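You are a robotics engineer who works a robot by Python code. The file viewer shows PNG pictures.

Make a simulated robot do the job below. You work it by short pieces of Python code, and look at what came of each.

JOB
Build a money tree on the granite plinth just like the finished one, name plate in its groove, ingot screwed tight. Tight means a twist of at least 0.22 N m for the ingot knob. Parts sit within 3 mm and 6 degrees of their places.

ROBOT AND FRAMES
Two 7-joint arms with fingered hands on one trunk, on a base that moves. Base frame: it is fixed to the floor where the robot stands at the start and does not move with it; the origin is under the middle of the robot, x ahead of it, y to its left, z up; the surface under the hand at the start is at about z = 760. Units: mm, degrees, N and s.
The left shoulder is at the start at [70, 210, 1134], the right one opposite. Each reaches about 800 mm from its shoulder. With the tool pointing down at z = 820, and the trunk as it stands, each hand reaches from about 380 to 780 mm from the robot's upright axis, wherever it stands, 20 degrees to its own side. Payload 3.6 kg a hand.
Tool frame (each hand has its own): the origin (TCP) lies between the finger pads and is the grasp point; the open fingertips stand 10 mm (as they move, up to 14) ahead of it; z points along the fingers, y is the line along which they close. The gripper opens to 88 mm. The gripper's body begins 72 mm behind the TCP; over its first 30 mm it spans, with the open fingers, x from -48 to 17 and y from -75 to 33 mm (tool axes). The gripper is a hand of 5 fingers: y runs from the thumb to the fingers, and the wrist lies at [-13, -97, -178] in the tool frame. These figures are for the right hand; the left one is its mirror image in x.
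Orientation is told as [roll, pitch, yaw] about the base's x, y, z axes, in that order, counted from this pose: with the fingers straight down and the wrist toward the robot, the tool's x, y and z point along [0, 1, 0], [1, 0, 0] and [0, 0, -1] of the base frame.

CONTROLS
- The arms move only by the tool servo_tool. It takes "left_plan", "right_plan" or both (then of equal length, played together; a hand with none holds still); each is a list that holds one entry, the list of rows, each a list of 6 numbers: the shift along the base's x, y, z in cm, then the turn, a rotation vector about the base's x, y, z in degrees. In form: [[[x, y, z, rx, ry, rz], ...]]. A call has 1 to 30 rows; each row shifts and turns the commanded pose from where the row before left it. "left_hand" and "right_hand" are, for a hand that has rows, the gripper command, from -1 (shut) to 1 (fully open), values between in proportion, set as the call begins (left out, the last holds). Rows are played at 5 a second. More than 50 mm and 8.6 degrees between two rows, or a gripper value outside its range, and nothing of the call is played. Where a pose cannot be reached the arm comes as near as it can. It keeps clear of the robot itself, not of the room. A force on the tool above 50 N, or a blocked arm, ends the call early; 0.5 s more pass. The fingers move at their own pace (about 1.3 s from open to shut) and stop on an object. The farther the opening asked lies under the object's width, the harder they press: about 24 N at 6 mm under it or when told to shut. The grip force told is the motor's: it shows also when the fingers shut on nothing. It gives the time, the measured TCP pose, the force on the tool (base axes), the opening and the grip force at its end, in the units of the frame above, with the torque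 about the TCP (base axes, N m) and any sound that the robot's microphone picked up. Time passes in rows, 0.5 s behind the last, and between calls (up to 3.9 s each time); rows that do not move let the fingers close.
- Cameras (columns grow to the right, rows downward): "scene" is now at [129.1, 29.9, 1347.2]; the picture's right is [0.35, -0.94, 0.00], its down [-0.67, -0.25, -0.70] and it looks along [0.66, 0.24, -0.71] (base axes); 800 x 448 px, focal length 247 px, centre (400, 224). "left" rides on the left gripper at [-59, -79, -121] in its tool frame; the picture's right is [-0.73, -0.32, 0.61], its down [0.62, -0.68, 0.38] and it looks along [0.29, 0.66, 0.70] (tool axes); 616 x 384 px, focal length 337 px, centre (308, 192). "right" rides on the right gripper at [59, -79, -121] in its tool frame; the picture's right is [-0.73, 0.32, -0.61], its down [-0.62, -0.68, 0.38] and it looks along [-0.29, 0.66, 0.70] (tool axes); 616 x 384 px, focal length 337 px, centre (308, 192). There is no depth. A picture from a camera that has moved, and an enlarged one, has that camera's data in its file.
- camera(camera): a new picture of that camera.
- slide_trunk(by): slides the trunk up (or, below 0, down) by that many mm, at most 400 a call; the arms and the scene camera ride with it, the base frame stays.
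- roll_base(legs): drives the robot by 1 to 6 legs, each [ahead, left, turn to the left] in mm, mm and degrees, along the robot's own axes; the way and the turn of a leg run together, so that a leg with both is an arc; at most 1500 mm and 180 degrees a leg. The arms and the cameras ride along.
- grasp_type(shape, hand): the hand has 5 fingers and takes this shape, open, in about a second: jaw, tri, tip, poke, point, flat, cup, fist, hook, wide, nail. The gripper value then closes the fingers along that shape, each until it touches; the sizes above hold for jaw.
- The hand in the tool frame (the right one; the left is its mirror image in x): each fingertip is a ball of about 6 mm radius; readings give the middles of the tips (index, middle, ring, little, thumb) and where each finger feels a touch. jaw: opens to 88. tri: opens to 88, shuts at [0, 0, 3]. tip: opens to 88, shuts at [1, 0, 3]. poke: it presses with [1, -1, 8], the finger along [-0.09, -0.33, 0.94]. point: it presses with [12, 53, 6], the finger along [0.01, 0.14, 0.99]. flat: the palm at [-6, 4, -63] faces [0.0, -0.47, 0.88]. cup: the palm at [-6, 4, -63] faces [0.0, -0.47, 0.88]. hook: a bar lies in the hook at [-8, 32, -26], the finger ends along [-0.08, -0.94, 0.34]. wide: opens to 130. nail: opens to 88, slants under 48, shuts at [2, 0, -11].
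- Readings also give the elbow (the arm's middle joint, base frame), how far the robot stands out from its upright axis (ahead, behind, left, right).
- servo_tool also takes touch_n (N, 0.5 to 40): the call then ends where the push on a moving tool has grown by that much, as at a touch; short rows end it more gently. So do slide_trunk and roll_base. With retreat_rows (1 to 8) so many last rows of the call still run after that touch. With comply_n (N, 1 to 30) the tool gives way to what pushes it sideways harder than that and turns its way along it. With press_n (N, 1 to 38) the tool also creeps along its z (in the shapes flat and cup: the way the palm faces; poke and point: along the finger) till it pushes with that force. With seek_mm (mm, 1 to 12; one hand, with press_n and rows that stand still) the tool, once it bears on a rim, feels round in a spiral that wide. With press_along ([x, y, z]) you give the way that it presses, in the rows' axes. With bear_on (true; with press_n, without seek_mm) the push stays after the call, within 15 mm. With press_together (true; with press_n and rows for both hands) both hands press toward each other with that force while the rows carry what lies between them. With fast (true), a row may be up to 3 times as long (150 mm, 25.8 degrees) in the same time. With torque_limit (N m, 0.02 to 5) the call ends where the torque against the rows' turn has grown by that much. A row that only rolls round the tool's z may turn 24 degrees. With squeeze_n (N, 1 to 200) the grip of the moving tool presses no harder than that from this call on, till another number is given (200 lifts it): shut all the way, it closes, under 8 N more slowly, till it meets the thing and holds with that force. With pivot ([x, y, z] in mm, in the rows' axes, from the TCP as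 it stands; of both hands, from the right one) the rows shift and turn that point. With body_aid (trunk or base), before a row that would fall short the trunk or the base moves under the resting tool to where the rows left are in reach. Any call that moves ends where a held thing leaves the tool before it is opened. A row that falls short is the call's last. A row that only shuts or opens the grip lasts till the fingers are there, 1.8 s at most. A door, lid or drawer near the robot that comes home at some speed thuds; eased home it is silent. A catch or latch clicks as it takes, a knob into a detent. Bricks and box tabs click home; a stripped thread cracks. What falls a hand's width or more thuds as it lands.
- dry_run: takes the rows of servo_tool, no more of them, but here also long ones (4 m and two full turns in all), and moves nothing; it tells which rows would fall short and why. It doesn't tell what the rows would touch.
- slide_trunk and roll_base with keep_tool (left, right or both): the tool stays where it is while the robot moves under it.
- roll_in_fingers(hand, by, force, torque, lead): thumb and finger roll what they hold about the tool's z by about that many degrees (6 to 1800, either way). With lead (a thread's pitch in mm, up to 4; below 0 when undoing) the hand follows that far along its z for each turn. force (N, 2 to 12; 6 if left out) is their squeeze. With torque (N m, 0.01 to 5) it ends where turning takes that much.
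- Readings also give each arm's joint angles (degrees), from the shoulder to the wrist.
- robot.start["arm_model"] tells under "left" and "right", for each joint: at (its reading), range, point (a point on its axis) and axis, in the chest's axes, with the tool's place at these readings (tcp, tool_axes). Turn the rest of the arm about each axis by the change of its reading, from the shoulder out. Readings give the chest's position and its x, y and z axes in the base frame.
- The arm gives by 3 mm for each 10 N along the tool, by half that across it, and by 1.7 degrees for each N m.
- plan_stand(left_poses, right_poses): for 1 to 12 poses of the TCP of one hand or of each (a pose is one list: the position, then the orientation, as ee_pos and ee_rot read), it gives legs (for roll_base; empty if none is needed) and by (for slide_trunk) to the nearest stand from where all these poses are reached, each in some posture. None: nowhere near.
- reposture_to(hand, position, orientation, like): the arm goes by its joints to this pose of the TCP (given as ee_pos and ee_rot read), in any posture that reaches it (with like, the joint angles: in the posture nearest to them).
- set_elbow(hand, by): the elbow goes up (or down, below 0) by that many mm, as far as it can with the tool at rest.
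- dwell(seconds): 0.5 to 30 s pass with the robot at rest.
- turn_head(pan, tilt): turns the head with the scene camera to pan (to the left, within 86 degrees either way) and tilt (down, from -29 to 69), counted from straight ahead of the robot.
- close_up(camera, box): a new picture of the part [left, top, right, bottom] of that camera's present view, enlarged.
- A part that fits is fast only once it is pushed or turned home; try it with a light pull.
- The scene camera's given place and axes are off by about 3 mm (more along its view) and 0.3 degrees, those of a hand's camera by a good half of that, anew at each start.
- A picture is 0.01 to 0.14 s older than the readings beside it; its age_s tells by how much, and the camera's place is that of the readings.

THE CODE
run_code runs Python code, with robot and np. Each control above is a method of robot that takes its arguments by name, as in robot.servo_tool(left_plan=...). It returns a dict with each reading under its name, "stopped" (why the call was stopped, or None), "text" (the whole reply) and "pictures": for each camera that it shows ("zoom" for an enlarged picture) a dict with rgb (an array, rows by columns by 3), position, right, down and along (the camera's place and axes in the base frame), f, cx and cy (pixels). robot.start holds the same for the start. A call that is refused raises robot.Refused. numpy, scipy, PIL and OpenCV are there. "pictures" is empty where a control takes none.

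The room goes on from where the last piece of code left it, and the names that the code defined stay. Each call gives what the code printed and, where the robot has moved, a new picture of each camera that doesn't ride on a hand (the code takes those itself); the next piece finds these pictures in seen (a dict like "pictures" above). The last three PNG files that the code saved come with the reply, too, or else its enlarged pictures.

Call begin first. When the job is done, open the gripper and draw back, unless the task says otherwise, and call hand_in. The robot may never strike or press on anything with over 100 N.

Request:
begin()

```text
The code runs in /workdir/runs/start0.
clock: 0.0
left_ee_pos: [381.8, 422.1, 1067.8]
left_ee_rot: [-0.1, 0.1, -0.1]
left_wrist_force: [0.0, 0.3, 0.8]
left_wrist_torque: [0.01, 0.01, 0.03]
left_opening: 87.5
left_finger_force: 0.1
left_shape: jaw
left_fingertips: [[-5.6, 49.2, 2.3], [8.8, 49.9, 3.3], [23.3, 50.1, 0.7], [35.8, 48.0, -16.5], [-0.2, -50.4, 0.0]]
left_joint angles: [-64.3, 77.0, 91.8, 125.1, 86.7, -80.9, 22.4]
left_elbow: [33.3, 515.7, 1115.8]
right_ee_pos: [566.7, -44.8, 997.3]
right_ee_rot: [-0.1, 0.1, 0.0]
right_wrist_force: [0.1, 0.3, 0.0]
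right_wrist_torque: [0.03, 0.02, 0.02]
right_opening: 87.4
right_finger_force: 0.0
right_shape: jaw
right_fingertips: [[5.8, 49.3, 2.6], [-8.8, 49.6, 3.1], [-23.4, 49.9, 0.5], [-36.4, 48.6, -15.4], [0.3, -50.4, 1.3]]
right_joint angles: [96.4, 27.8, -90.4, 100.5, -119.6, 80.9, -104.8]
right_elbow: [355.2, -327.7, 1166.7]
trunk travel left (down, up): [-670.0, 270.0]
robot x, y, heading: [2.2, 1.7, 0.1]
stands out: [631.0, 267.0, 578.0, 385.0]
chest position: [2.3, 1.2, 1133.5]
chest axes: [[1.0, 0.0, -0.0022], [0.0, 1.0, -0.0013], [0.0022, 0.0013, 1.0]]
head pan, tilt: [20.3, 45.1]
at 0 s; pictures: scene
```

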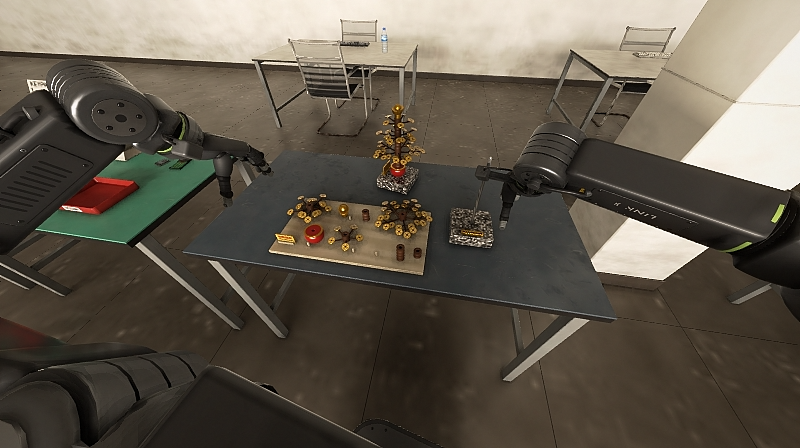

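```python
from PIL import Image
import json
def save(p,name):
    Image.fromarray(p['rgb']).save(name)
print(robot.start.keys())
r=robot.close_up(camera='scene',box=[340,90,460,200]); save(r['pictures']['zoom'],'a.png')
print({k:v for k,v in r['pictures']['zoom'].items() if k!='rgb'}, r['pictures']['zoom']['rgb'].shape)
r=robot.close_up(camera='scene',box=[260,180,440,285]); save(r['pictures']['zoom'],'b.png')
r=robot.close_up(camera='scene',box=[420,150,540,260]); save(r['pictures']['zoom'],'c.png')
print(r['text'])
print(robot.start['arm_model'])
```

```text
dict_keys(['stopped', 'text', 'clock', 'left_ee_pos', 'left_ee_rot', 'left_wrist_force', 'left_wrist_torque', 'left_opening', 'left_finger_force', 'left_shape', 'left_fingertips', 'left_joint angles', 'left_elbow', 'right_ee_pos', 'right_ee_rot', 'right_wrist_force', 'right_wrist_torque', 'right_opening', 'right_finger_force', 'right_shape', 'right_fingertips', 'right_joint angles', 'right_elbow', 'trunk travel left (down, up)', 'robot x, y, heading', 'stands out', 'chest position', 'chest axes', 'head pan, tilt', 'pictures', 'arm_model'])
{'position': array([ 129.1,   29.9, 1347.2]), 'right': array([ 3.469e-01, -9.379e-01,  4.000e-04]), 'down': array([-0.6659, -0.2466, -0.7041]), 'along': array([ 0.6605,  0.244 , -0.7101]), 'f': 1005.7, 'cx': 400.0, 'cy': 545.7, 'age_s': 0.114} (448, 800, 3)
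4.07 times; it has an f, cx and cy of its own
{'left': {'at': [-64.28, 77.04, 91.77, 125.13, 86.73, -80.92, 22.42], 'range': [[-66.0, 170.0], [-23.0, 147.0], [-147.0, 147.0], [2.0, 144.0], [-164.0, 164.0], [-81.0, 81.0], [-172.0, 172.0]], 'point': [[67.5, 140.9, 0.5], [67.5, 208.9, 0.6], [48.9, 298.6, -8.3], [30.7, 514.4, -15.9], [117.0, 506.1, 29.1], [279.8, 431.2, 113.4], [313.0, 431.3, 69.6]], 'axis': [[0.0, -1.0, -0.0013], [0.436, 0.0011, -0.9], [0.2018, -0.9746, 0.0966], [0.4628, 0.008, -0.8864], [-0.8221, 0.378, -0.4258], [-0.3047, -0.9238, -0.2318], [-0.6047, -0.0004, 0.7965]], 'slides': [False, False, False, False, False, False, False], 'tcp': [377.3, 418.8, -64.1], 'tool_axes': [[0.001, 1.0, 0.0013], [1.0, -0.001, 0.0036], [0.0036, 0.0013, -1.0]]}, 'right': {'at': [96.36, 27.83, -90.39, 100.48, -119.65, 80.9, -104.84], 'range': [[-66.0, 170.0], [-23.0, 147.0], [-147.0, 147.0], [2.0, 144.0], [-164.0, 164.0], [-81.0, 81.0], [-172.0, 172.0]], 'point': [[67.5, -143.8, 0.1], [67.5, -211.7, 0.0], [148.4, -254.7, 9.2], [350.6, -329.2, 31.9], [405.9, -248.9, 37.6], [464.7, -59.9, 43.2], [497.9, -59.9, -0.6]], 'axis': [[0.0, -1.0, -0.0013], [0.1129, 0.0012, -0.9936], [0.8787, -0.4669, 0.0993], [-0.1098, 0.0047, 0.9939], [0.297, 0.9544, 0.0283], [-0.7701, 0.257, -0.5839], [0.6045, 0.0012, -0.7966]], 'slides': [False, False, False, False, False, False, False], 'tcp': [562.2, -47.1, -134.3], 'tool_axes': [[-0.0001, 1.0, 0.0015], [1.0, 0.0, 0.0033], [0.0033, 0.0015, -1.0]]}}
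at 0 s; pictures: a.png, b.png, c.png
```

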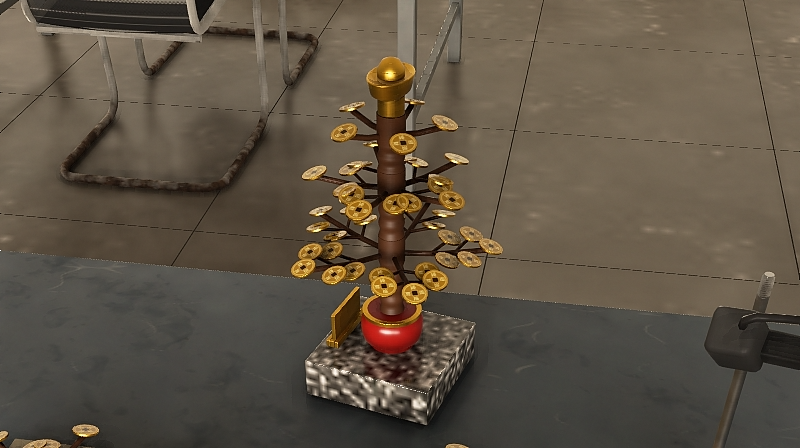

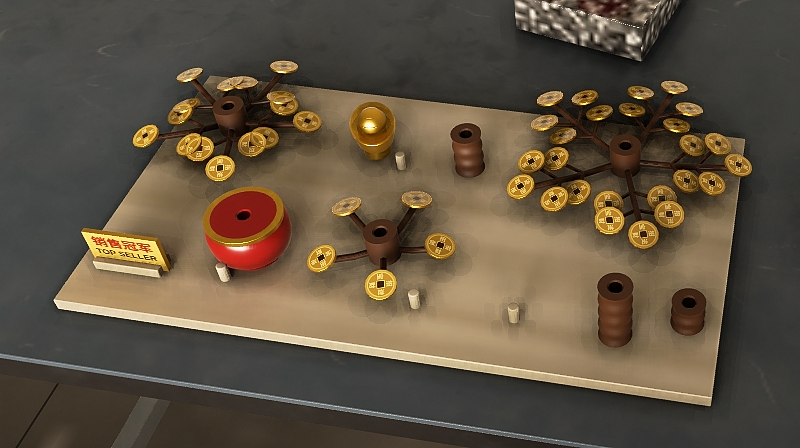

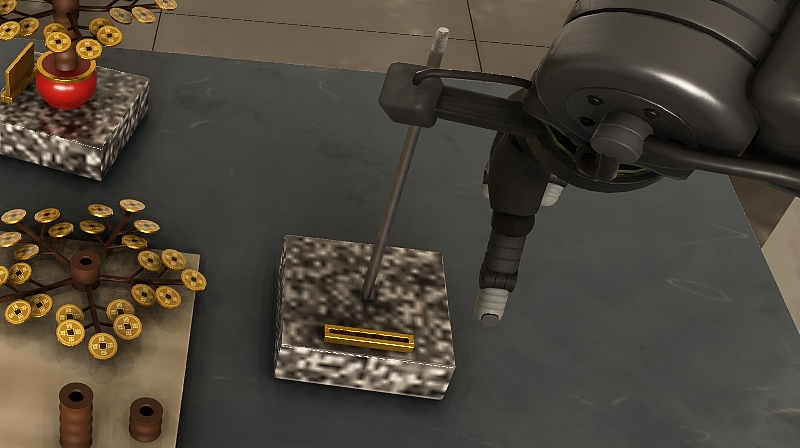

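```python
r=robot.close_up(camera='scene',box=[365,98,430,150]); save(r['pictures']['zoom'],'a.png')
r=robot.close_up(camera='scene',box=[365,135,430,198]); save(r['pictures']['zoom'],'b.png')
l=robot.camera(camera='left')['pictures']['left']; rr=robot.camera(camera='right')['pictures']['right']
Image.fromarray(np.vstack([l['rgb'],rr['rgb']])).save('c.png')
print({k:v for k,v in rr.items() if k!='rgb'})
```

```text
{'position': array([ 488.3,   14.3, 1116. ]), 'right': array([ 0.3229, -0.7267,  0.6064]), 'down': array([-0.682 , -0.6229, -0.3834]), 'along': array([ 0.6563, -0.2898, -0.6967]), 'f': 337.3, 'cx': 308.0, 'cy': 192.0, 'age_s': 0.105}
at 0 s; pictures: a.png, b.png, c.png
```

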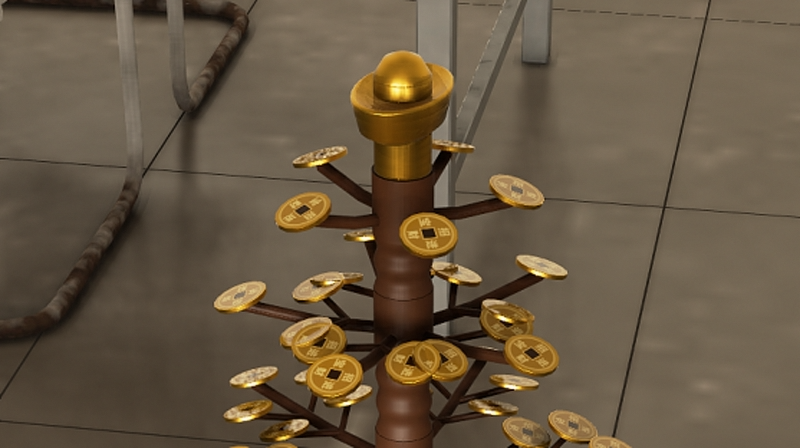

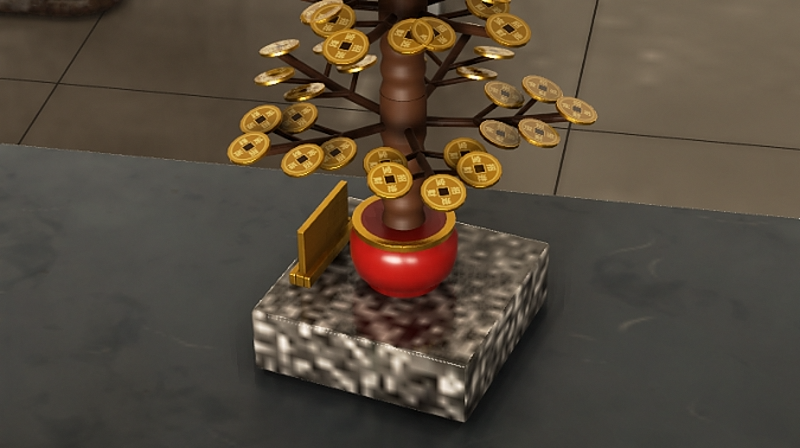

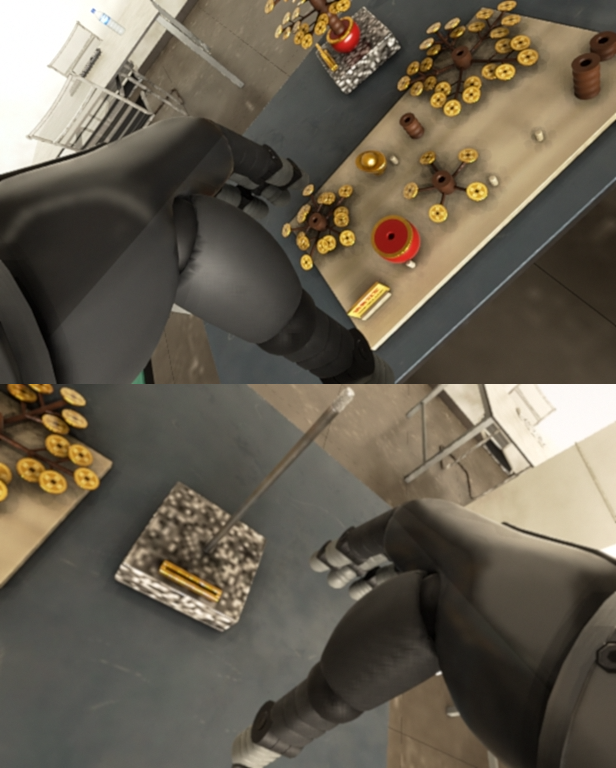

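```python
from scipy.spatial.transform import Rotation as Rot
import cv2
def ray(p,u,v):
    d=np.array(p['along'])+np.array(p['right'])*(u-p['cx'])/p['f']+np.array(p['down'])*(v-p['cy'])/p['f']
    return np.array(p['position'],float), d/np.linalg.norm(d)
def onz(p,u,v,z):
    o,d=ray(p,u,v); return o+d*(z-o[2])/d[2]
def proj(p,X):
    X=np.asarray(X,float)-np.array(p['position']); z=X@np.array(p['along'])
    return np.stack([p['cx']+p['f']*(X@np.array(p['right']))/z, p['cy']+p['f']*(X@np.array(p['down']))/z],-1)
def tri(obs):
    A=np.zeros((3,3));b=np.zeros(3);L=[]
    for p,u,v in obs:
        o,d=ray(p,u,v);M=np.eye(3)-np.outer(d,d);A+=M;b+=M@o;L.append((o,M))
    X=np.linalg.solve(A,b)
    return X,[round(float(np.linalg.norm(M@(X-o))),2) for o,M in L]
np.set_printoptions(precision=2,suppress=True)
def zoom(cam,box,name=None):
    p=robot.close_up(camera=cam,box=[int(round(b)) for b in box])['pictures']['zoom']
    if name: save(p,name)
    return p
def cam(c,name=None):
    p=robot.camera(camera=c)['pictures'][c]
    if name: save(p,name)
    return p
S0=robot.start['pictures']['scene']
L0=l;R0=rr
print('rod top',tri([(S0,490.5,157.5),(R0,347,10)]))
print('rod bottom',tri([(S0,472,223),(R0,208,167)]))
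print('pot',tri([(S0,313.5,230.5),(L0,392,236)]))
print('small tier',tri([(S0,345.7,233.5),(L0,444,176)]))
print('big tier',tri([(S0,403,214),(L0,460,51)]))
print('mid tier',tri([(S0,310,205),(L0,316,218)]))
print('long spacer',tri([(S0,400.3,247),(L0,584,63)]))
sA=zoom('scene',[265,188,365,262],'a.png')
sB=zoom('scene',[335,190,440,275],'b.png')
lA=zoom('left',[280,130,500,330],'c.png')
```

```text
rod top (array([ 753.44,    6.62, 1011.21]), [1.74, 1.74])
rod bottom (array([706.9 ,   6.28, 812.66]), [2.07, 2.07])
pot (array([507.57, 441.87, 816.77]), [0.9, 0.9])
small tier (array([533.5 , 349.77, 812.01]), [0.88, 0.88])
big tier (array([679.  , 222.58, 806.23]), [0.64, 0.64])
mid tier (array([611.57, 528.09, 807.03]), [0.43, 0.43])
long spacer (array([528.88, 176.8 , 828.99]), [0.26, 0.26])
at 0 s; pictures: a.png, b.png, c.png
```

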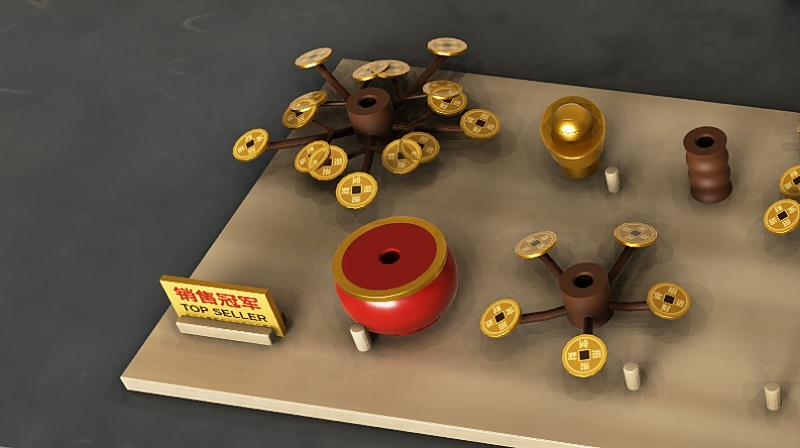

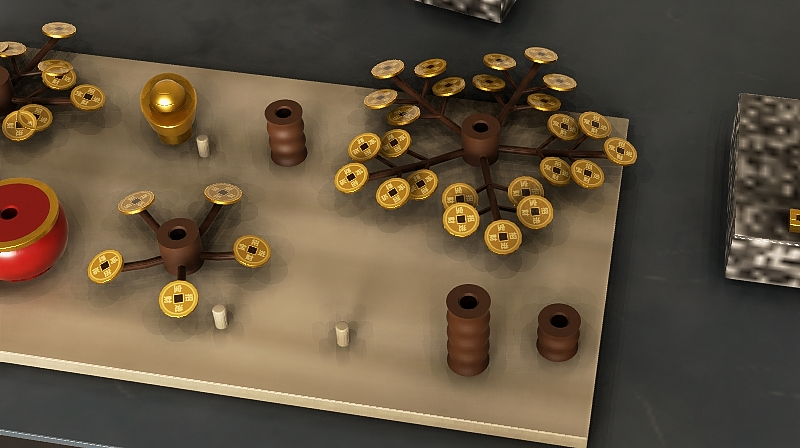

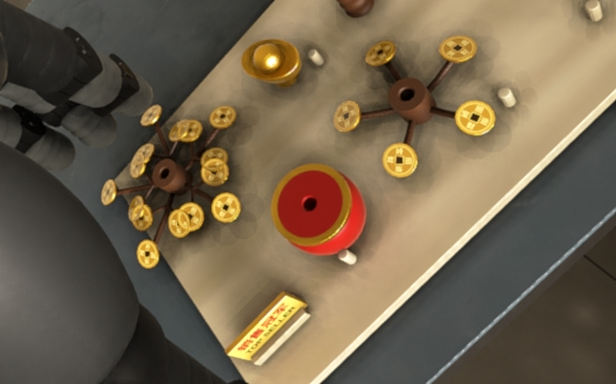

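```python
import time
sP=zoom('scene',[435,190,510,255],'a.png')
sR=zoom('scene',[470,145,510,175],'b.png')
rP=zoom('right',[100,80,290,260],'c.png')
print(sP['f'],sR['f'],rP['f'])
```

```text
1702.0 3687.7 719.5
at 0 s; pictures: a.png, b.png, c.png
```

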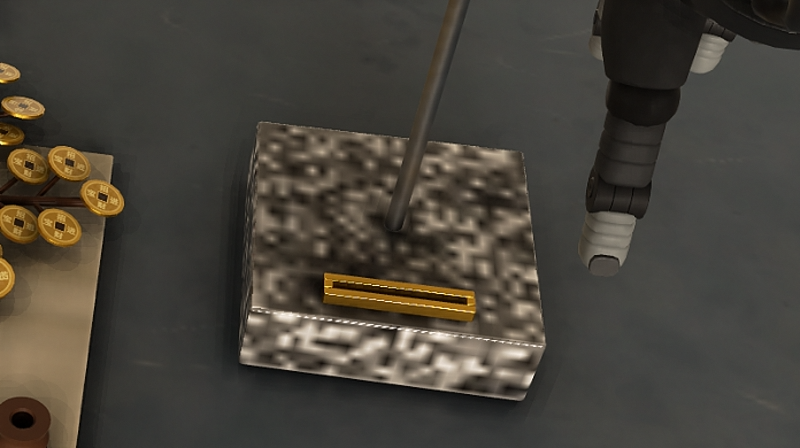

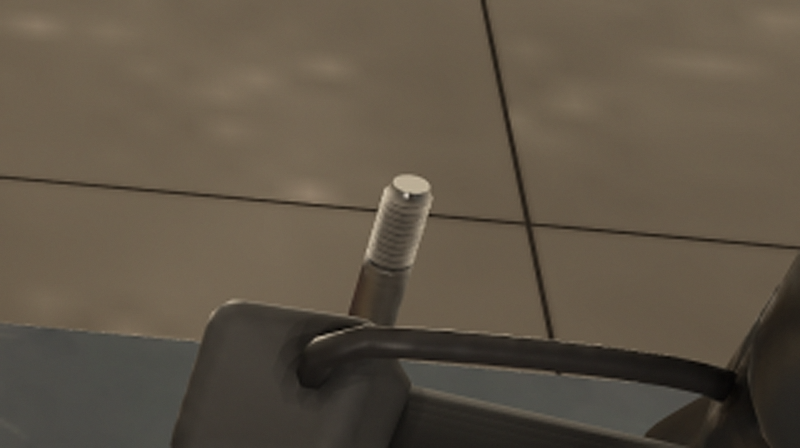

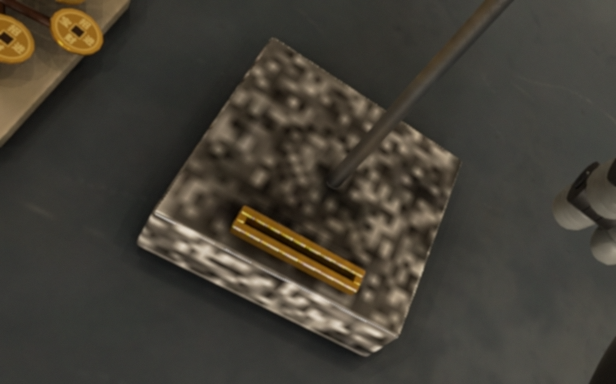

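```python
cs=[(258,122),(523,151),(546,344),(250,307)]
cr=[(274,39),(461,160),(398,336),(153,213)]
for a,b in zip(cs,cr):
    print(tri([(sP,*a),(rP,*b)]), onz(sP,*a,800), onz(rP,*b,800))
print('bottom', onz(sP,239,363,760), onz(sP,525,401,760), onz(rP,138,243,760), onz(rP,367,355,760))
print('rod',onz(sP,396,227,800),onz(rP,338,184,800))
for z in (1020,1030,1040): print(onz(sR,412,185,z), onz(R0,347,10,z))
for nm,uv in dict(fl=(55,300),fr=(712,396),br=(744,138),bl=(209,76)).items():
    u=350+(uv[0]-400)/4.267; v=232.5+(uv[1]-224)/4.267
    print(nm,onz(S0,u,v,772))
print('table',[onz(S0,u,v,760) for u,v in [(183,251),(616,317),(283,151),(560,180)]])
```

```text
(array([769.02,  79.34, 798.87]), [3.07, 3.07]) [770.13  81.98 800.  ] [765.97  76.23 800.  ]
(array([766.26, -38.37, 822.66]), [0.67, 0.67]) [793.37 -40.64 800.  ] [788.1  -43.15 800.  ]
(array([660.06, -61.45, 812.37]), [0.94, 0.94]) [671.85 -62.62 800.  ] [667.43 -65.53 800.  ]
(array([642.17,  57.22, 806.37]), [2.53, 2.53]) [649.12  60.04 800.  ] [644.66  55.54 800.  ]
bottom [651.61  59.68 760.  ] [673.85 -63.88 760.  ] [647.65  55.8  760.  ] [669.62 -66.26 760.  ]
rod [720.75   8.15 800.  ] [717.67   3.44 800.  ]
[ 737.95    8.28 1020.  ] [ 731.12    5.67 1020.  ]
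[ 719.34    8.94 1030.  ] [ 705.83    6.57 1030.  ]
[ 700.74    9.6  1040.  ] [ 680.54    7.47 1040.  ]
fl [426.23 553.43 772.  ]
fr [509.3  102.66 772.  ]
br [753.71 148.31 772.  ]
bl [670.27 600.16 772.  ]
table [array([339.98, 806.43, 760.  ]), array([ 558.62, -373.27,  760.  ]), array([939.53, 920.28, 760.  ]), array([1137.95, -291.5 ,  760.  ])]
at 0 s; pictures: none, as the robot has not moved
```

```python
RB=np.array([[0,1,0],[1,0,0],[0,0,-1.]]).T
def rpy2R(r): return Rot.from_euler('xyz',r,degrees=True).as_matrix()@RB
def R2rpy(R): return Rot.from_matrix(R@RB.T).as_euler('xyz',degrees=True)
def Rz(a): return Rot.from_euler('z',a,degrees=True).as_matrix()
ST={'r':robot.start}
def upd(r):
    if 'left_ee_pos' in r: ST['r']=r
    return r
def pose(h):
    r=ST['r']; return np.array(r[h+'_ee_pos'],float), rpy2R(r[h+'_ee_rot'])
def brief(h,r=None):
    r=r or ST['r']
    print(h,'pos',r[h+'_ee_pos'],'rot',r[h+'_ee_rot'],'F',r[h+'_wrist_force'],'T',r[h+'_wrist_torque'],'open',r[h+'_opening'],'grip',r[h+'_finger_force'],'q',r[h+'_joint angles'],'stop',r.get('stopped'))
def mkrows(p0,R0_,p1,R1,step=30,astep=7,nmin=1):
    d=np.asarray(p1,float)-p0; rv=Rot.from_matrix(R1@R0_.T).as_rotvec(degrees=True)
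    n=int(max(nmin,np.ceil(np.linalg.norm(d)/step),np.ceil(np.linalg.norm(rv)/astep)))
    return [list(map(float,np.r_[d/10/n,rv/n]))]*n
def play(h,rows,grip=None,**kw):
    r=None
    for i in range(0,len(rows),30):
        a={h+'_plan':[rows[i:i+30]]}
        if grip is not None: a[h+'_hand']=float(grip)
        r=upd(robot.servo_tool(**a,**kw))
        if r['stopped']: print('STOPPED:',r['stopped']); break
    return r
def goto(h,p,R=None,step=30,astep=7,grip=None,**kw):
    p0,R0_=pose(h)
    if R is None: R=R0_
    elif np.shape(R)==(3,): R=rpy2R(R)
    return play(h,mkrows(p0,R0_,p,R,step,astep),grip,**kw)
def dry(h,p,R=None):
    p0,R0_=pose(h)
    if R is None: R=R0_
    elif np.shape(R)==(3,): R=rpy2R(R)
    rows=mkrows(p0,R0_,p,R,40,8)
    return robot.dry_run(**{h+'_plan':[rows]})
mZ=zoom('scene',[365,150,430,200],'a.png')
print(mZ['f'])
print(dry('left',[600,300,1050],[0,0,0])['text'])
r=upd(robot.dwell(seconds=0.5)); print(r['text'])
```

```text
2212.6
every row is in reach
left fingertips at the last pose, as now bent (base frame): [[648.0, 294.0, 1048.0], [649.0, 308.0, 1047.0], [649.0, 322.0, 1050.0], [647.0, 335.0, 1066.0], [549.0, 299.0, 1049.0]]
clock: 0.5
left_ee_pos: [383.0, 421.0, 1067.0]
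left_ee_rot: [-0.1, 0.2, -0.1]
left_wrist_force: [-0.5, -0.5, -0.2]
left_mean force: [0.06, 0.05, -0.22]
left_wrist_torque: [0.01, -0.02, 0.01]
left_opening: 87.5
left_finger_force: 0.0
left_shape: jaw
left_fingertips: [[-5.6, 49.2, 2.3], [8.8, 49.9, 3.3], [23.3, 50.1, 0.7], [35.8, 48.0, -16.5], [-0.2, -50.4, 0.0]]
left_joint angles: [-64.3, 77.2, 91.7, 125.0, 86.8, -80.9, 22.5]
left_elbow: [33.0, 512.8, 1115.2]
right_ee_pos: [567.2, -44.9, 997.6]
right_ee_rot: [-0.1, 0.1, 0.0]
right_wrist_force: [-0.2, 0.0, -0.7]
right_mean force: [-0.22, -0.23, 0.1]
right_wrist_torque: [0.04, -0.02, -0.01]
right_opening: 87.4
right_finger_force: 0.1
right_shape: jaw
right_fingertips: [[5.8, 49.3, 2.6], [-8.8, 49.6, 3.1], [-23.4, 49.9, 0.5], [-36.4, 48.6, -15.4], [0.3, -50.4, 1.3]]
right_joint angles: [96.4, 27.8, -90.4, 100.3, -119.5, 80.9, -105.0]
right_elbow: [353.9, -326.1, 1166.4]
trunk travel left (down, up): [-670.0, 270.0]
robot x, y, heading: [2.2, 1.7, 0.1]
stands out: [631.0, 267.0, 578.0, 385.0]
chest position: [2.4, 1.2, 1133.5]
chest axes: [[1.0, 0.0, -0.0023], [0.0, 1.0, -0.0013], [0.0023, 0.0013, 1.0]]
head pan, tilt: [20.3, 45.1]
at 1 s; pictures: scene, a.png
```

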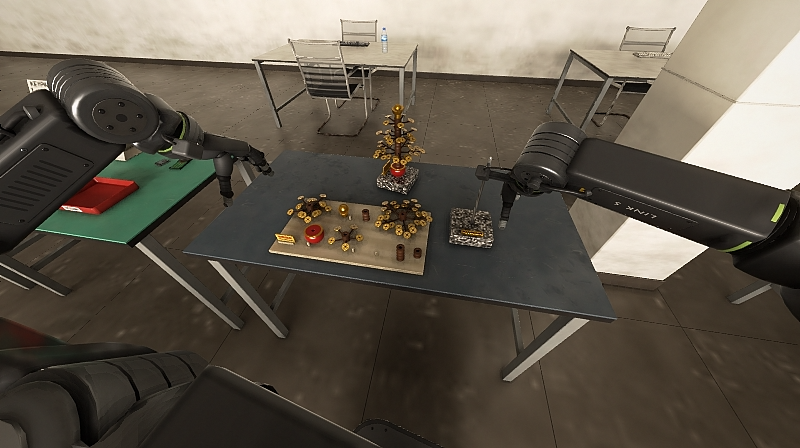

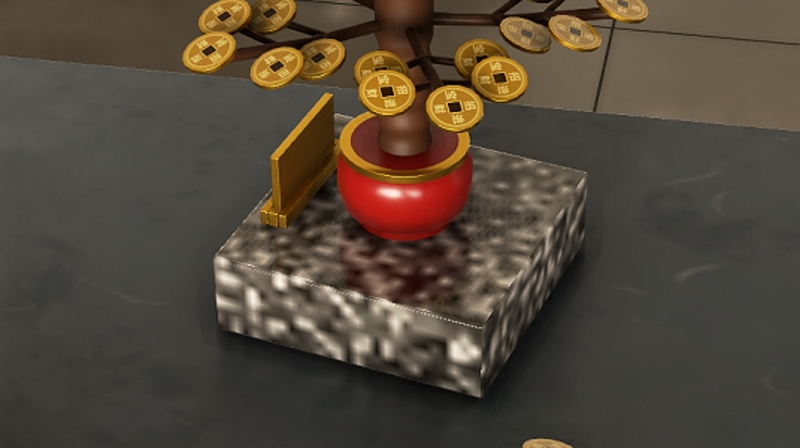

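```python
c=[onz(mZ,*uv,800) for uv in [(214,256),(484,327),(588,173)]]
print(c, np.linalg.norm(c[1]-c[0]),np.linalg.norm(c[2]-c[1]), np.degrees(np.arctan2(*(c[2]-c[1])[1::-1])), np.degrees(np.arctan2(*(c[0]-c[1])[1::-1])))
print((c[0]+c[2])/2)
print(onz(mZ,482,398,760),onz(mZ,219,329,760))
mA=zoom('scene',[370,100,426,140]); mB=zoom('scene',[370,135,426,175])
Image.fromarray(np.vstack([mA['rgb'],mB['rgb']])).save('a.png')
```

```text
[array([836.23, 385.86, 800.  ]), array([828.82, 261.54, 800.  ]), array([952.59, 255.45, 800.  ])] 124.53556991786519 123.92221310525758 -2.816863605138669 86.58771823490223
[894.41 320.66 800.  ]
[832.51 262.87 760.  ] [838.13 387.21 760.  ]
at 1 s; pictures: a.png
```

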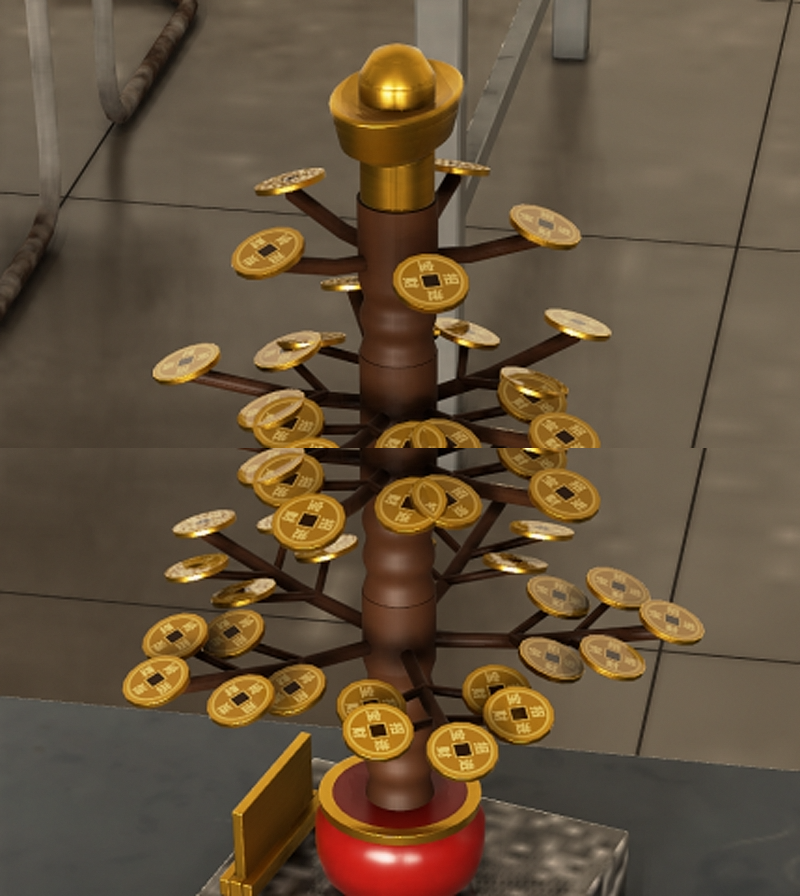

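```python
r=upd(robot.grasp_type(shape='tip',hand='left')); print(r['left_fingertips'],r['left_opening'])
print(dry('left',[640,400,980],[0,-40,0])['text'])
r=goto('left',[640,400,980],[0,-40,0]); brief('left'); print(r['left_elbow'],r['chest position'])
p=cam('left','a.png'); print(p['position'],p['along'])
```

```text
[[-0.7, 48.6, 1.5], [7.1, -3.0, -38.3], [21.1, -6.0, -43.2], [31.3, -7.3, -47.5], [-0.2, -50.4, 0.0]] 87.8
every row is in reach
left fingertips at the last pose, as now bent (base frame): [[678.0, 398.0, 1011.0], [612.0, 406.0, 1008.0], [607.0, 420.0, 1010.0], [603.0, 430.0, 1012.0], [602.0, 399.0, 948.0]]
left pos [638.8, 398.4, 979.9] rot [0.0, -40.2, 0.0] F [-0.2, 1.0, -0.3] T [0.01, 0.02, 0.0] open 87.8 grip 0.0 q [-65.5, 109.6, 44.9, 98.6, -14.4, -25.0, 116.8] stop None
[189.6, 494.7, 1166.8] [3.0, 0.7, 1133.0]
[ 503.   339.  1021.9] [ 0.95  0.29 -0.11]
at 5 s; pictures: scene, a.png
```

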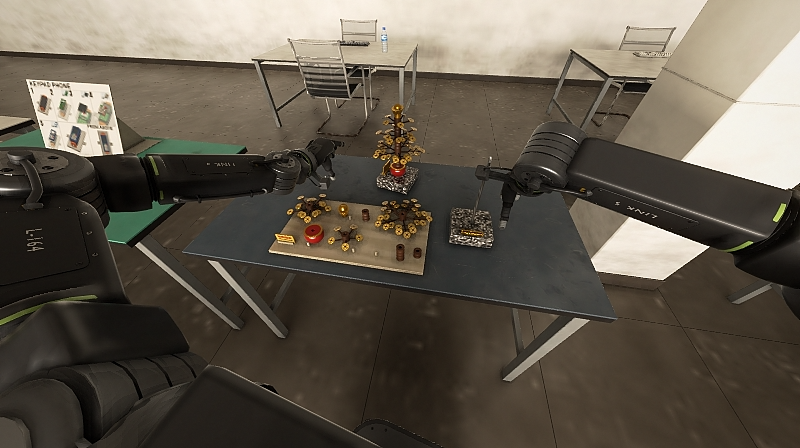

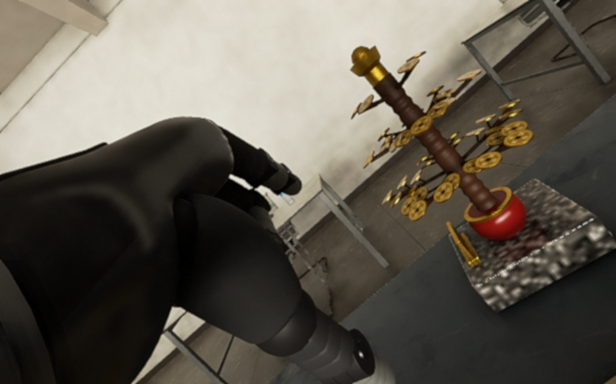

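```python
from PIL import ImageDraw
def virt(p,X,half,N=800,up=(0,0,1),W=None):
    o=np.array(p['position'],float); a=np.asarray(X,float)-o; D=np.linalg.norm(a); a/=D
    rt=np.cross(a,np.array(up,float)); rt/=np.linalg.norm(rt); dn=np.cross(a,rt)
    f=N/2*D/half; W=W or N
    v=dict(position=o,along=a,right=rt,down=dn,f=f,cx=W/2,cy=N/2)
    uu,vv=np.meshgrid(np.arange(W)+.5,np.arange(N)+.5)
    d=a+rt*((uu-W/2)/f)[...,None]+dn*((vv-N/2)/f)[...,None]
    m=proj(p,o+d).astype(np.float32)-0.5
    v['rgb']=cv2.remap(np.ascontiguousarray(p['rgb']),m[...,0],m[...,1],cv2.INTER_CUBIC)
    return v
def zoomat(c,X,half,base=None):
    b=base or cam(c); u,v=proj(b,X); D=(np.asarray(X)-b['position'])@b['along']; h=max(b['f']*half/D,8)
    H,W=b['rgb'].shape[:2]
    box=[max(0,u-h),max(0,v-h),min(W,u+h),min(H,v+h)]
    return zoom(c,box)
def look(c,X,half,name=None,N=800,up=(0,0,1),base=None):
    z=zoomat(c,X,half*1.1,base); v=virt(z,X,half,N,up); v['src']=z
    if name: save(v,name)
    return v
def bright(img,g=0.6): return (255*(img/255.)**g).astype(np.uint8)
MX=np.array([894.4,320.7])
r=goto('left',[715,390,925],[0,-45,-8]); brief('left'); print(r['left_elbow'],r['chest position'])
b=cam('left','a.png'); print(b['position'])
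v1=look('left',[*MX,1000],70,base=b); v2=look('left',[*MX,880],80,base=b)
def ruler(v,XY,z0,z1,name,off=16):
    im=Image.fromarray(bright(v['rgb'])); d=ImageDraw.Draw(im)
    a=np.r_[XY,0]-v['position']; a[2]=0; a/=np.linalg.norm(a)
    for z in range(z0,z1+1,2):
        u,w=proj(v,np.r_[XY,z]+v['right']*off)
        d.line([u,w,u+(14 if z%10==0 else 5),w],fill=(0,255,255))
        if z%10==0: d.text((u+16,w-5),str(z),fill=(0,255,255))
    im.save(name)
ruler(v1,MX,930,1070,'b.png'); ruler(v2,MX,800,960,'c.png')
```

```text
left pos [688.3, 392.3, 946.1] rot [0.3, -43.4, -5.6] F [-0.2, 0.4, -0.6] T [0.03, 0.02, 0.0] open 87.8 grip 0.0 q [-66.0, 129.4, 24.1, 81.5, -51.1, -32.2, 171.8] stop None
[267.0, 439.4, 1192.0] [3.2, 0.5, 1132.5]
[545.5 346.7 979.3]
at 6 s; pictures: scene, a.png, b.png, c.png
```

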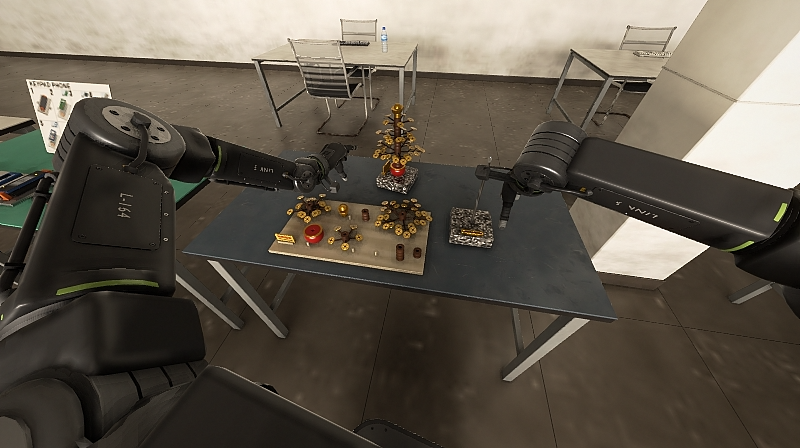

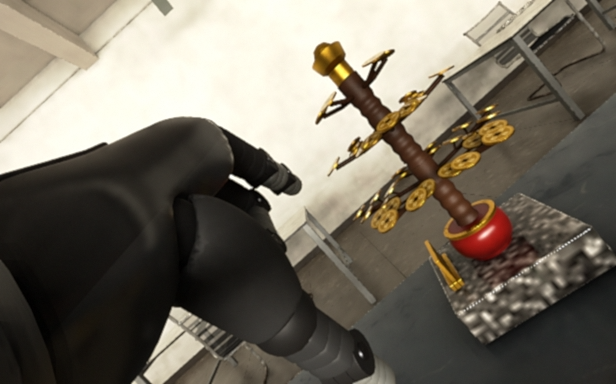

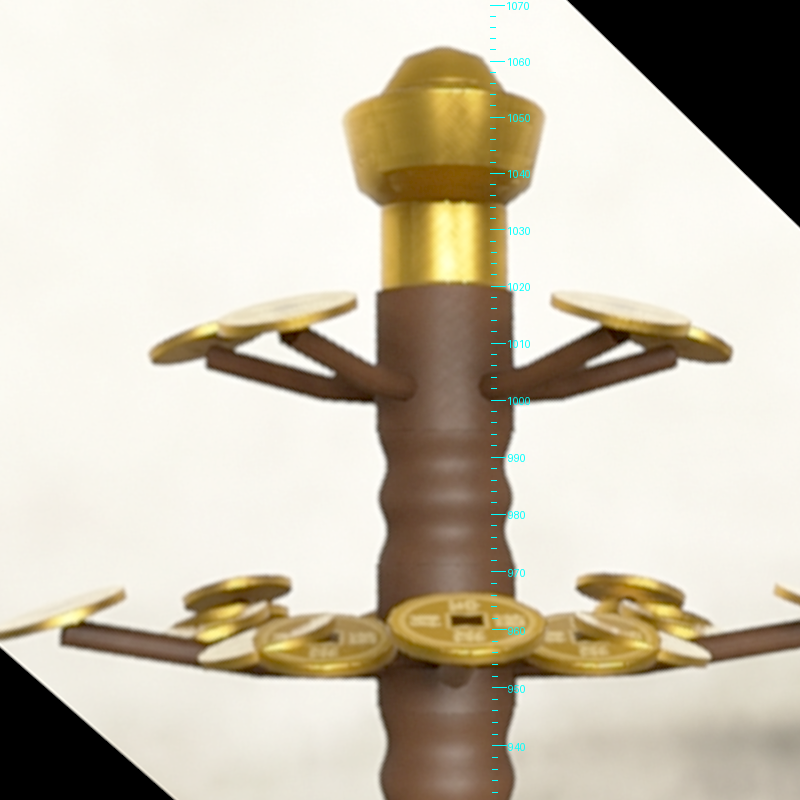

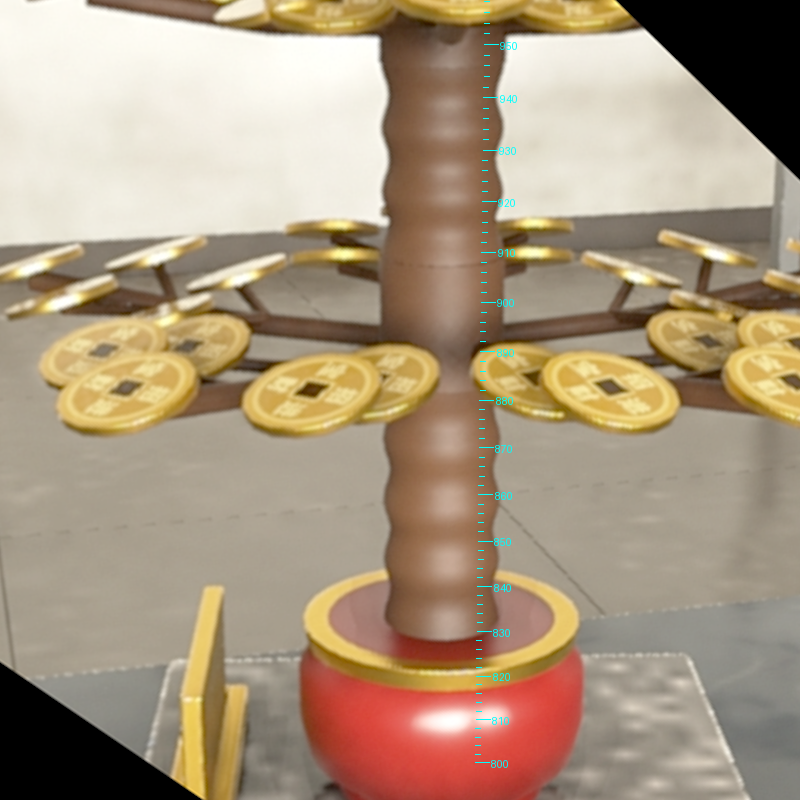

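```python
from scipy.optimize import least_squares
AM=robot.start['arm_model']
def fk(h,q,full=False):
    m=AM[h]; R=np.eye(3); t=np.zeros(3); pts=[]; axs=[]
    for i in range(7):
        p=np.array(m['point'][i]); a=np.array(m['axis'][i]); a=a/np.linalg.norm(a)
        pts.append(R@p+t); axs.append(R@a)
        th=np.radians(q[i]-m['at'][i]); K=np.array([[0,-a[2],a[1]],[a[2],0,-a[0]],[-a[1],a[0],0]])
        Ri=np.eye(3)+np.sin(th)*K+(1-np.cos(th))*K@K
        t=R@(p-Ri@p)+t; R=R@Ri
    P=R@np.array(m['tcp'])+t; Rt=R@np.array(m['tool_axes']).T
    return (P,Rt,np.array(pts),np.array(axs)) if full else (P,Rt)
def chest(r=None):
    r=r or ST['r']; return np.array(r['chest position']),np.array(r['chest axes']).T
for h in ('left','right'):
    P,Rt=fk(h,ST['r'][h+'_joint angles']); c,C=chest(); print(C@P+c,R2rpy(C@Rt),ST['r'][h+'_ee_pos'],ST['r'][h+'_ee_rot'])
def ik(h,P,R,q0,c=None,C=None,iters=80,center=0.15):
    if c is None: c,C=chest()
    Pc=C.T@(np.asarray(P,float)-c); Rc=C.T@R
    rg=np.array(AM[h]['range']); q=np.clip(np.array(q0,float),rg[:,0],rg[:,1]); mid=rg.mean(1); hw=(rg[:,1]-rg[:,0])/2
    for it in range(iters):
        p,Rt,pts,axs=fk(h,q,True)
        e=np.r_[(Pc-p)/300,Rot.from_matrix(Rc@Rt.T).as_rotvec()]
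        J=np.vstack([np.cross(axs,p-pts).T/300,axs.T])
        Ji=J.T@np.linalg.inv(J@J.T+1e-3*np.eye(6))
        s=(q-mid)/hw; g=-center*s**5*(it<iters-12)
        Jp=np.linalg.pinv(J)
        dq=Ji@e+(np.eye(7)-Jp@J)@g
        n=np.abs(dq).max()
        if n>0.3: dq*=0.3/n
        q=np.clip(q+np.degrees(dq),rg[:,0],rg[:,1])
    p,Rt,pts,axs=fk(h,q,True)
    err=np.linalg.norm(Pc-p)+5*np.degrees(np.linalg.norm(Rot.from_matrix(Rc@Rt.T).as_rotvec()))
    marg=np.minimum(q-rg[:,0],rg[:,1]-q).min()
    return q,err,marg,(C@pts.T).T+c
rng=np.random.default_rng(0)
def ikall(h,P,R,n=20,c=None,C=None):
    rg=np.array(AM[h]['range']); out=[]
    for i in range(n):
        q,e,m,pts=ik(h,P,R,rng.uniform(rg[:,0],rg[:,1]),c,C)
        if e<2 and not any(np.abs(q-o[0]).max()<25 for o in out): out.append((q,m,pts[3]))
    return sorted(out,key=lambda o:-o[1])
def Rtilt(h,yaw,tilt,pitch=0):
    s=-1 if h=='left' else 1
    return Rz(yaw)@rpy2R([s*tilt,pitch,0])
print(Rtilt('left',0,30)[:,2])
t0=time.time()
for h in ('left','right'):
  for yaw in (-40,-10,20,50):
    for z in (1070,820):
        o=ikall(h,[719,6,z],Rtilt(h,yaw,28),10,np.array([60,0,1250.]),np.eye(3))
        print(h,yaw,z,[(np.round(a).astype(int).tolist(),round(b)) for a,b,_ in o[:3]])
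print(time.time()-t0)
```

```text
[687.12 390.67 947.01] [  0.51 -43.49  -5.75] [688.3, 392.3, 946.1] [0.3, -43.4, -5.6]
[563.76 -46.09 998.75] [-0.   -0.06  0.03] [566.5, -44.9, 997.8] [-0.1, 0.1, 0.0]
[ 0.   -0.5  -0.87]
left -40 1070 [([78, 10, -63, 39, -82, 66, 169], 3)]
left -40 820 []
left -10 1070 [([83, 24, -84, 71, -101, 46, -132], 35)]
left -10 820 [([73, 2, -136, 32, 0, 14, 154], 11)]
left 20 1070 [([94, 21, -102, 81, -125, 54, -75], 27), ([87, 22, -91, 81, 50, -59, 100], 22)]
left 20 820 [([53, 9, -77, 51, 21, -38, 95], 32), ([38, -2, -34, 51, 3, -42, 64], 21), ([66, 9, -105, 51, -150, 32, -65], 14)]
left 50 1070 [([98, 10, -108, 76, 55, -74, 136], 7)]
left 50 820 [([49, -3, -66, 43, -1, -60, 121], 20), ([69, -4, -119, 43, -141, 53, -36], 19), ([41, -10, -38, 43, -23, -57, 107], 13)]
right -40 1070 [([103, 10, -115, 78, -120, 63, -48], 18), ([90, 13, -96, 78, 46, -74, 123], 7)]
right -40 820 [([69, -2, -117, 46, -144, 47, -41], 20), ([40, -8, -39, 46, -17, -52, 98], 15)]
right -10 1070 [([71, 19, -66, 78, 44, -65, 76], 16)]
right -10 820 [([46, 4, -54, 46, 24, -35, 61], 27), ([62, 8, -96, 46, -141, 26, -90], 23)]
right 20 1070 [([80, 19, -76, 62, 86, -51, 28], 30), ([81, 20, -79, 62, -91, 49, -152], 20), ([67, 13, -48, 62, 64, -65, 23], 16)]
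right 20 820 []
right 50 1070 []
right 50 820 []
16.983012676239014
at 6 s; pictures: none, as the robot has not moved
```

```python
r=goto('left',[560,400,1050],[0,-30,0]); brief('left')
r=goto('right',[480,-250,1020],[20,-10,15]); brief('right')
r=upd(robot.slide_trunk(by=80)); brief('left'); print(r['chest position'])
Rt=Rtilt('left',10,28)
for o in ikall('left',[560,330,1080],Rt,20): print(np.round(o[0]),round(o[1]),o[2])
```

```text
left pos [560.4, 399.6, 1047.4] rot [0.0, -29.7, 0.3] F [0.4, 0.3, 0.1] T [0.01, 0.01, 0.01] open 87.8 grip 0.0 q [-14.1, 130.9, -10.6, 114.1, -10.9, -18.7, 140.5] stop None
right pos [480.6, -251.2, 1018.0] rot [19.9, -10.0, 15.0] F [-0.5, -0.2, 0.2] T [-0.01, -0.02, -0.03] open 87.9 grip 0.0 q [95.1, 83.7, -90.4, 122.5, -90.7, 43.1, -149.6] stop None
left pos [561.9, 398.5, 1128.2] rot [0.0, -29.7, 0.3] F [0.3, 0.4, 0.6] T [-0.02, -0.02, 0.01] open 87.8 grip 0.1 q [-14.3, 130.9, -10.4, 113.8, -10.9, -18.5, 140.6] stop None
[2.9, 1.0, 1214.1]
[ 87.  76. -84. 101.  88. -48.  45.] 33 [ 171.74  500.91 1213.  ]
[-38. 115.  26. 101. 108. -27.  40.] 28 [ 176.86  482.87 1310.  ]
[  64.   74.  -56.  101.  -97.   55. -136.] 26 [ 174.45  498.14 1182.17]
[128.  -8. 133. 101. 104.  64. 106.] 14 [ 325.63  190.26 1386.09]
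[126.  -9. 131. 101. -75. -67. -74.] 14 [ 329.69  183.23 1378.89]
[-30. 144.  -7. 101.  37.  15. 132.] 3 [ 218.35  394.42 1412.08]
[ -31.  147.   -9.  101. -132.  -17.  -57.] 0 [ 224.81  381.53 1418.65]
at 13 s; pictures: scene
```

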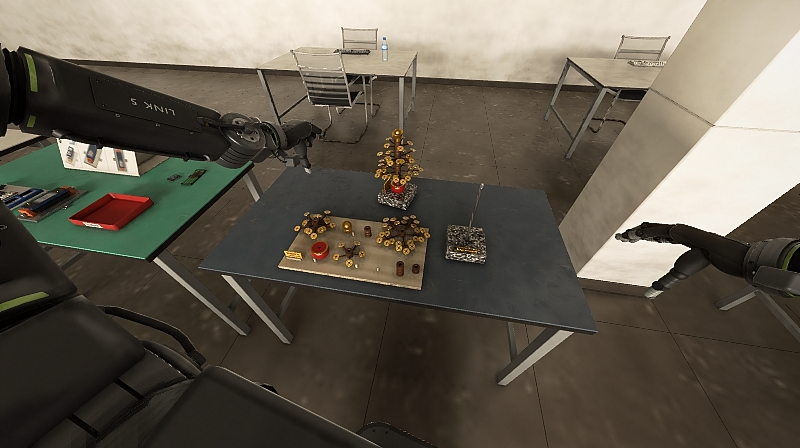

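```python
r=upd(robot.reposture_to(hand='left',position=[560,330,1100],orientation=list(map(float,R2rpy(Rt))),like=[87,76,-84,101,88,-48,45])); brief('left'); print(r['left_elbow'])
r=upd(robot.roll_base(legs=[[110,80,0]])); print(r['text'])
```

```text
left pos [561.0, 329.4, 1098.6] rot [-28.0, 0.1, 9.9] F [-0.2, -0.6, -0.2] T [-0.01, -0.03, 0.01] open 87.8 grip 0.0 q [79.2, 75.8, -71.8, 101.2, 86.4, -52.9, 45.0] stop None
[174.1, 501.5, 1211.5]
clock: 18.9
left_ee_pos: [669.8, 409.6, 1099.4]
left_ee_rot: [-28.0, 0.1, 10.0]
left_wrist_force: [-0.9, -1.2, 0.5]
left_wrist_torque: [-0.02, 0.03, -0.04]
left_opening: 87.8
left_finger_force: 0.0
left_shape: tip
left_fingertips: [[-0.1, 49.5, 2.2], [6.7, -2.7, -38.4], [20.8, -6.2, -46.8], [30.2, -7.1, -51.9], [-0.2, -50.4, 0.0]]
left_joint angles: [79.2, 75.9, -71.8, 101.2, 86.4, -52.9, 45.0]
left_elbow: [279.8, 583.1, 1210.4]
right_ee_pos: [589.3, -169.7, 1099.6]
right_ee_rot: [19.9, -10.0, 15.0]
right_wrist_force: [0.2, -0.9, 0.4]
right_wrist_torque: [0.0, 0.02, 0.0]
right_opening: 87.9
right_finger_force: 0.0
right_shape: jaw
right_fingertips: [[5.8, 49.3, 2.6], [-8.8, 49.6, 3.1], [-23.4, 49.9, 0.5], [-36.4, 48.6, -15.4], [0.3, -50.4, 1.3]]
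right_joint angles: [81.6, 83.7, -76.9, 122.6, -91.9, 43.9, -149.6]
right_elbow: [241.7, -435.3, 1221.0]
trunk travel left (down, up): [-758.0, 182.0]
robot x, y, heading: [111.7, 82.3, 0.2]
stands out: [616.0, 267.0, 566.0, 579.0]
chest position: [111.4, 79.6, 1221.2]
chest axes: [[1.0, 0.0, -0.0014], [0.0, 1.0, 0.0003], [0.0014, -0.0003, 1.0]]
head pan, tilt: [20.3, 45.1]
at 19 s; pictures: scene
```

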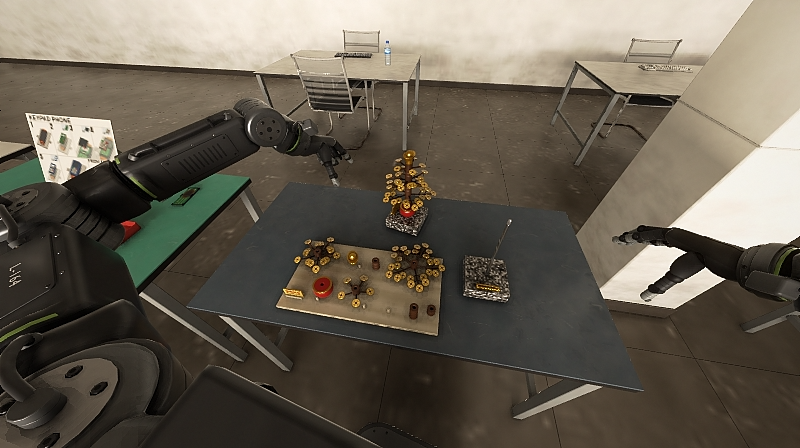

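```python
CAMP={'left':np.array([-59,-79,-121.]),'right':np.array([59,-79,-121.])}
VIEWS=[]
def snap(c,X=None,half=100):
    b=cam(c); z=zoomat(c,X,half,b) if X is not None else b
    rec=dict(cam=c,base=b,z=z,r=ST['r']); VIEWS.append(rec); return rec
def safe_goto(h,p,R=None,**kw):
    d=dry(h,p,R)
    if 'every row is in reach' not in d['text']:
        print('NOT REACHED',p,d['text']); return None
    return goto(h,p,R,**kw)
def settle(h,n=2): return play(h,[[0.]*6]*n)
BT=np.array([679,222,800.])
ims=[]
for P,yaw,tilt,pitch in [([640,250,930],10,28,0),([660,240,900],40,10,0),([640,230,900],-25,15,0),([660,280,900],0,45,0),([620,230,900],10,0,-15),([680,260,910],25,30,15)]:
    r=safe_goto('left',P,Rtilt('left',yaw,tilt,pitch))
    if r is None: continue
    settle('left'); brief('left')
    s=snap('left',BT,100); ims.append(s['z']['rgb'])
while len(ims)<6: ims.append(ims[0]*0)
Image.fromarray(np.vstack([np.hstack(ims[i:i+2]) for i in (0,2,4)])).save('a.png')
```

```text
left pos [641.4, 250.2, 928.7] rot [-28.0, 0.1, 9.9] F [-0.4, 0.3, 0.4] T [0.0, -0.03, 0.0] open 87.8 grip 0.0 q [60.9, 60.6, -80.0, 114.3, 39.2, -45.8, 88.3] stop None
left pos [657.8, 237.6, 901.5] rot [-9.9, -0.1, 39.9] F [-1.1, -0.8, 0.3] T [0.01, -0.01, 0.02] open 87.8 grip 0.0 q [81.8, 38.8, -104.9, 106.2, 39.3, -80.8, 122.5] stop None
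left pos [641.7, 231.2, 899.8] rot [-15.2, 0.2, -24.9] F [0.0, -0.1, -0.7] T [0.03, 0.01, -0.01] open 87.8 grip 0.1 q [95.9, 49.0, -125.1, 101.9, 72.0, -20.7, 45.2] stop None
left pos [658.8, 279.7, 900.4] rot [-45.0, 0.1, 0.2] F [0.3, 0.4, 0.2] T [-0.02, -0.01, 0.01] open 87.8 grip 0.1 q [74.0, 62.1, -104.7, 96.0, 110.4, -8.1, 24.1] stop None
left pos [621.7, 230.4, 899.9] rot [0.1, -15.2, 9.8] F [0.2, 0.0, -0.1] T [0.02, -0.03, 0.03] open 87.8 grip 0.1 q [8.3, 13.7, -23.5, 120.3, -13.9, -79.4, 35.4] stop None
NOT REACHED [680, 260, 910] left hand would fall short: row 3, 4, 5, 6 (row 3: the arm would meet the robot's body; short by 12.0 mm and 7.0 degrees; another posture of the arm reaches the last pose; with body_aid the robot looks for a place from which the rows are in reach)
left fingertips at the last pose, as now bent (base frame): [[722.0, 279.0, 896.0], [672.0, 285.0, 941.0], [663.0, 298.0, 942.0], [658.0, 307.0, 942.0], [635.0, 239.0, 923.0]]
at 35 s; pictures: scene, a.png
```

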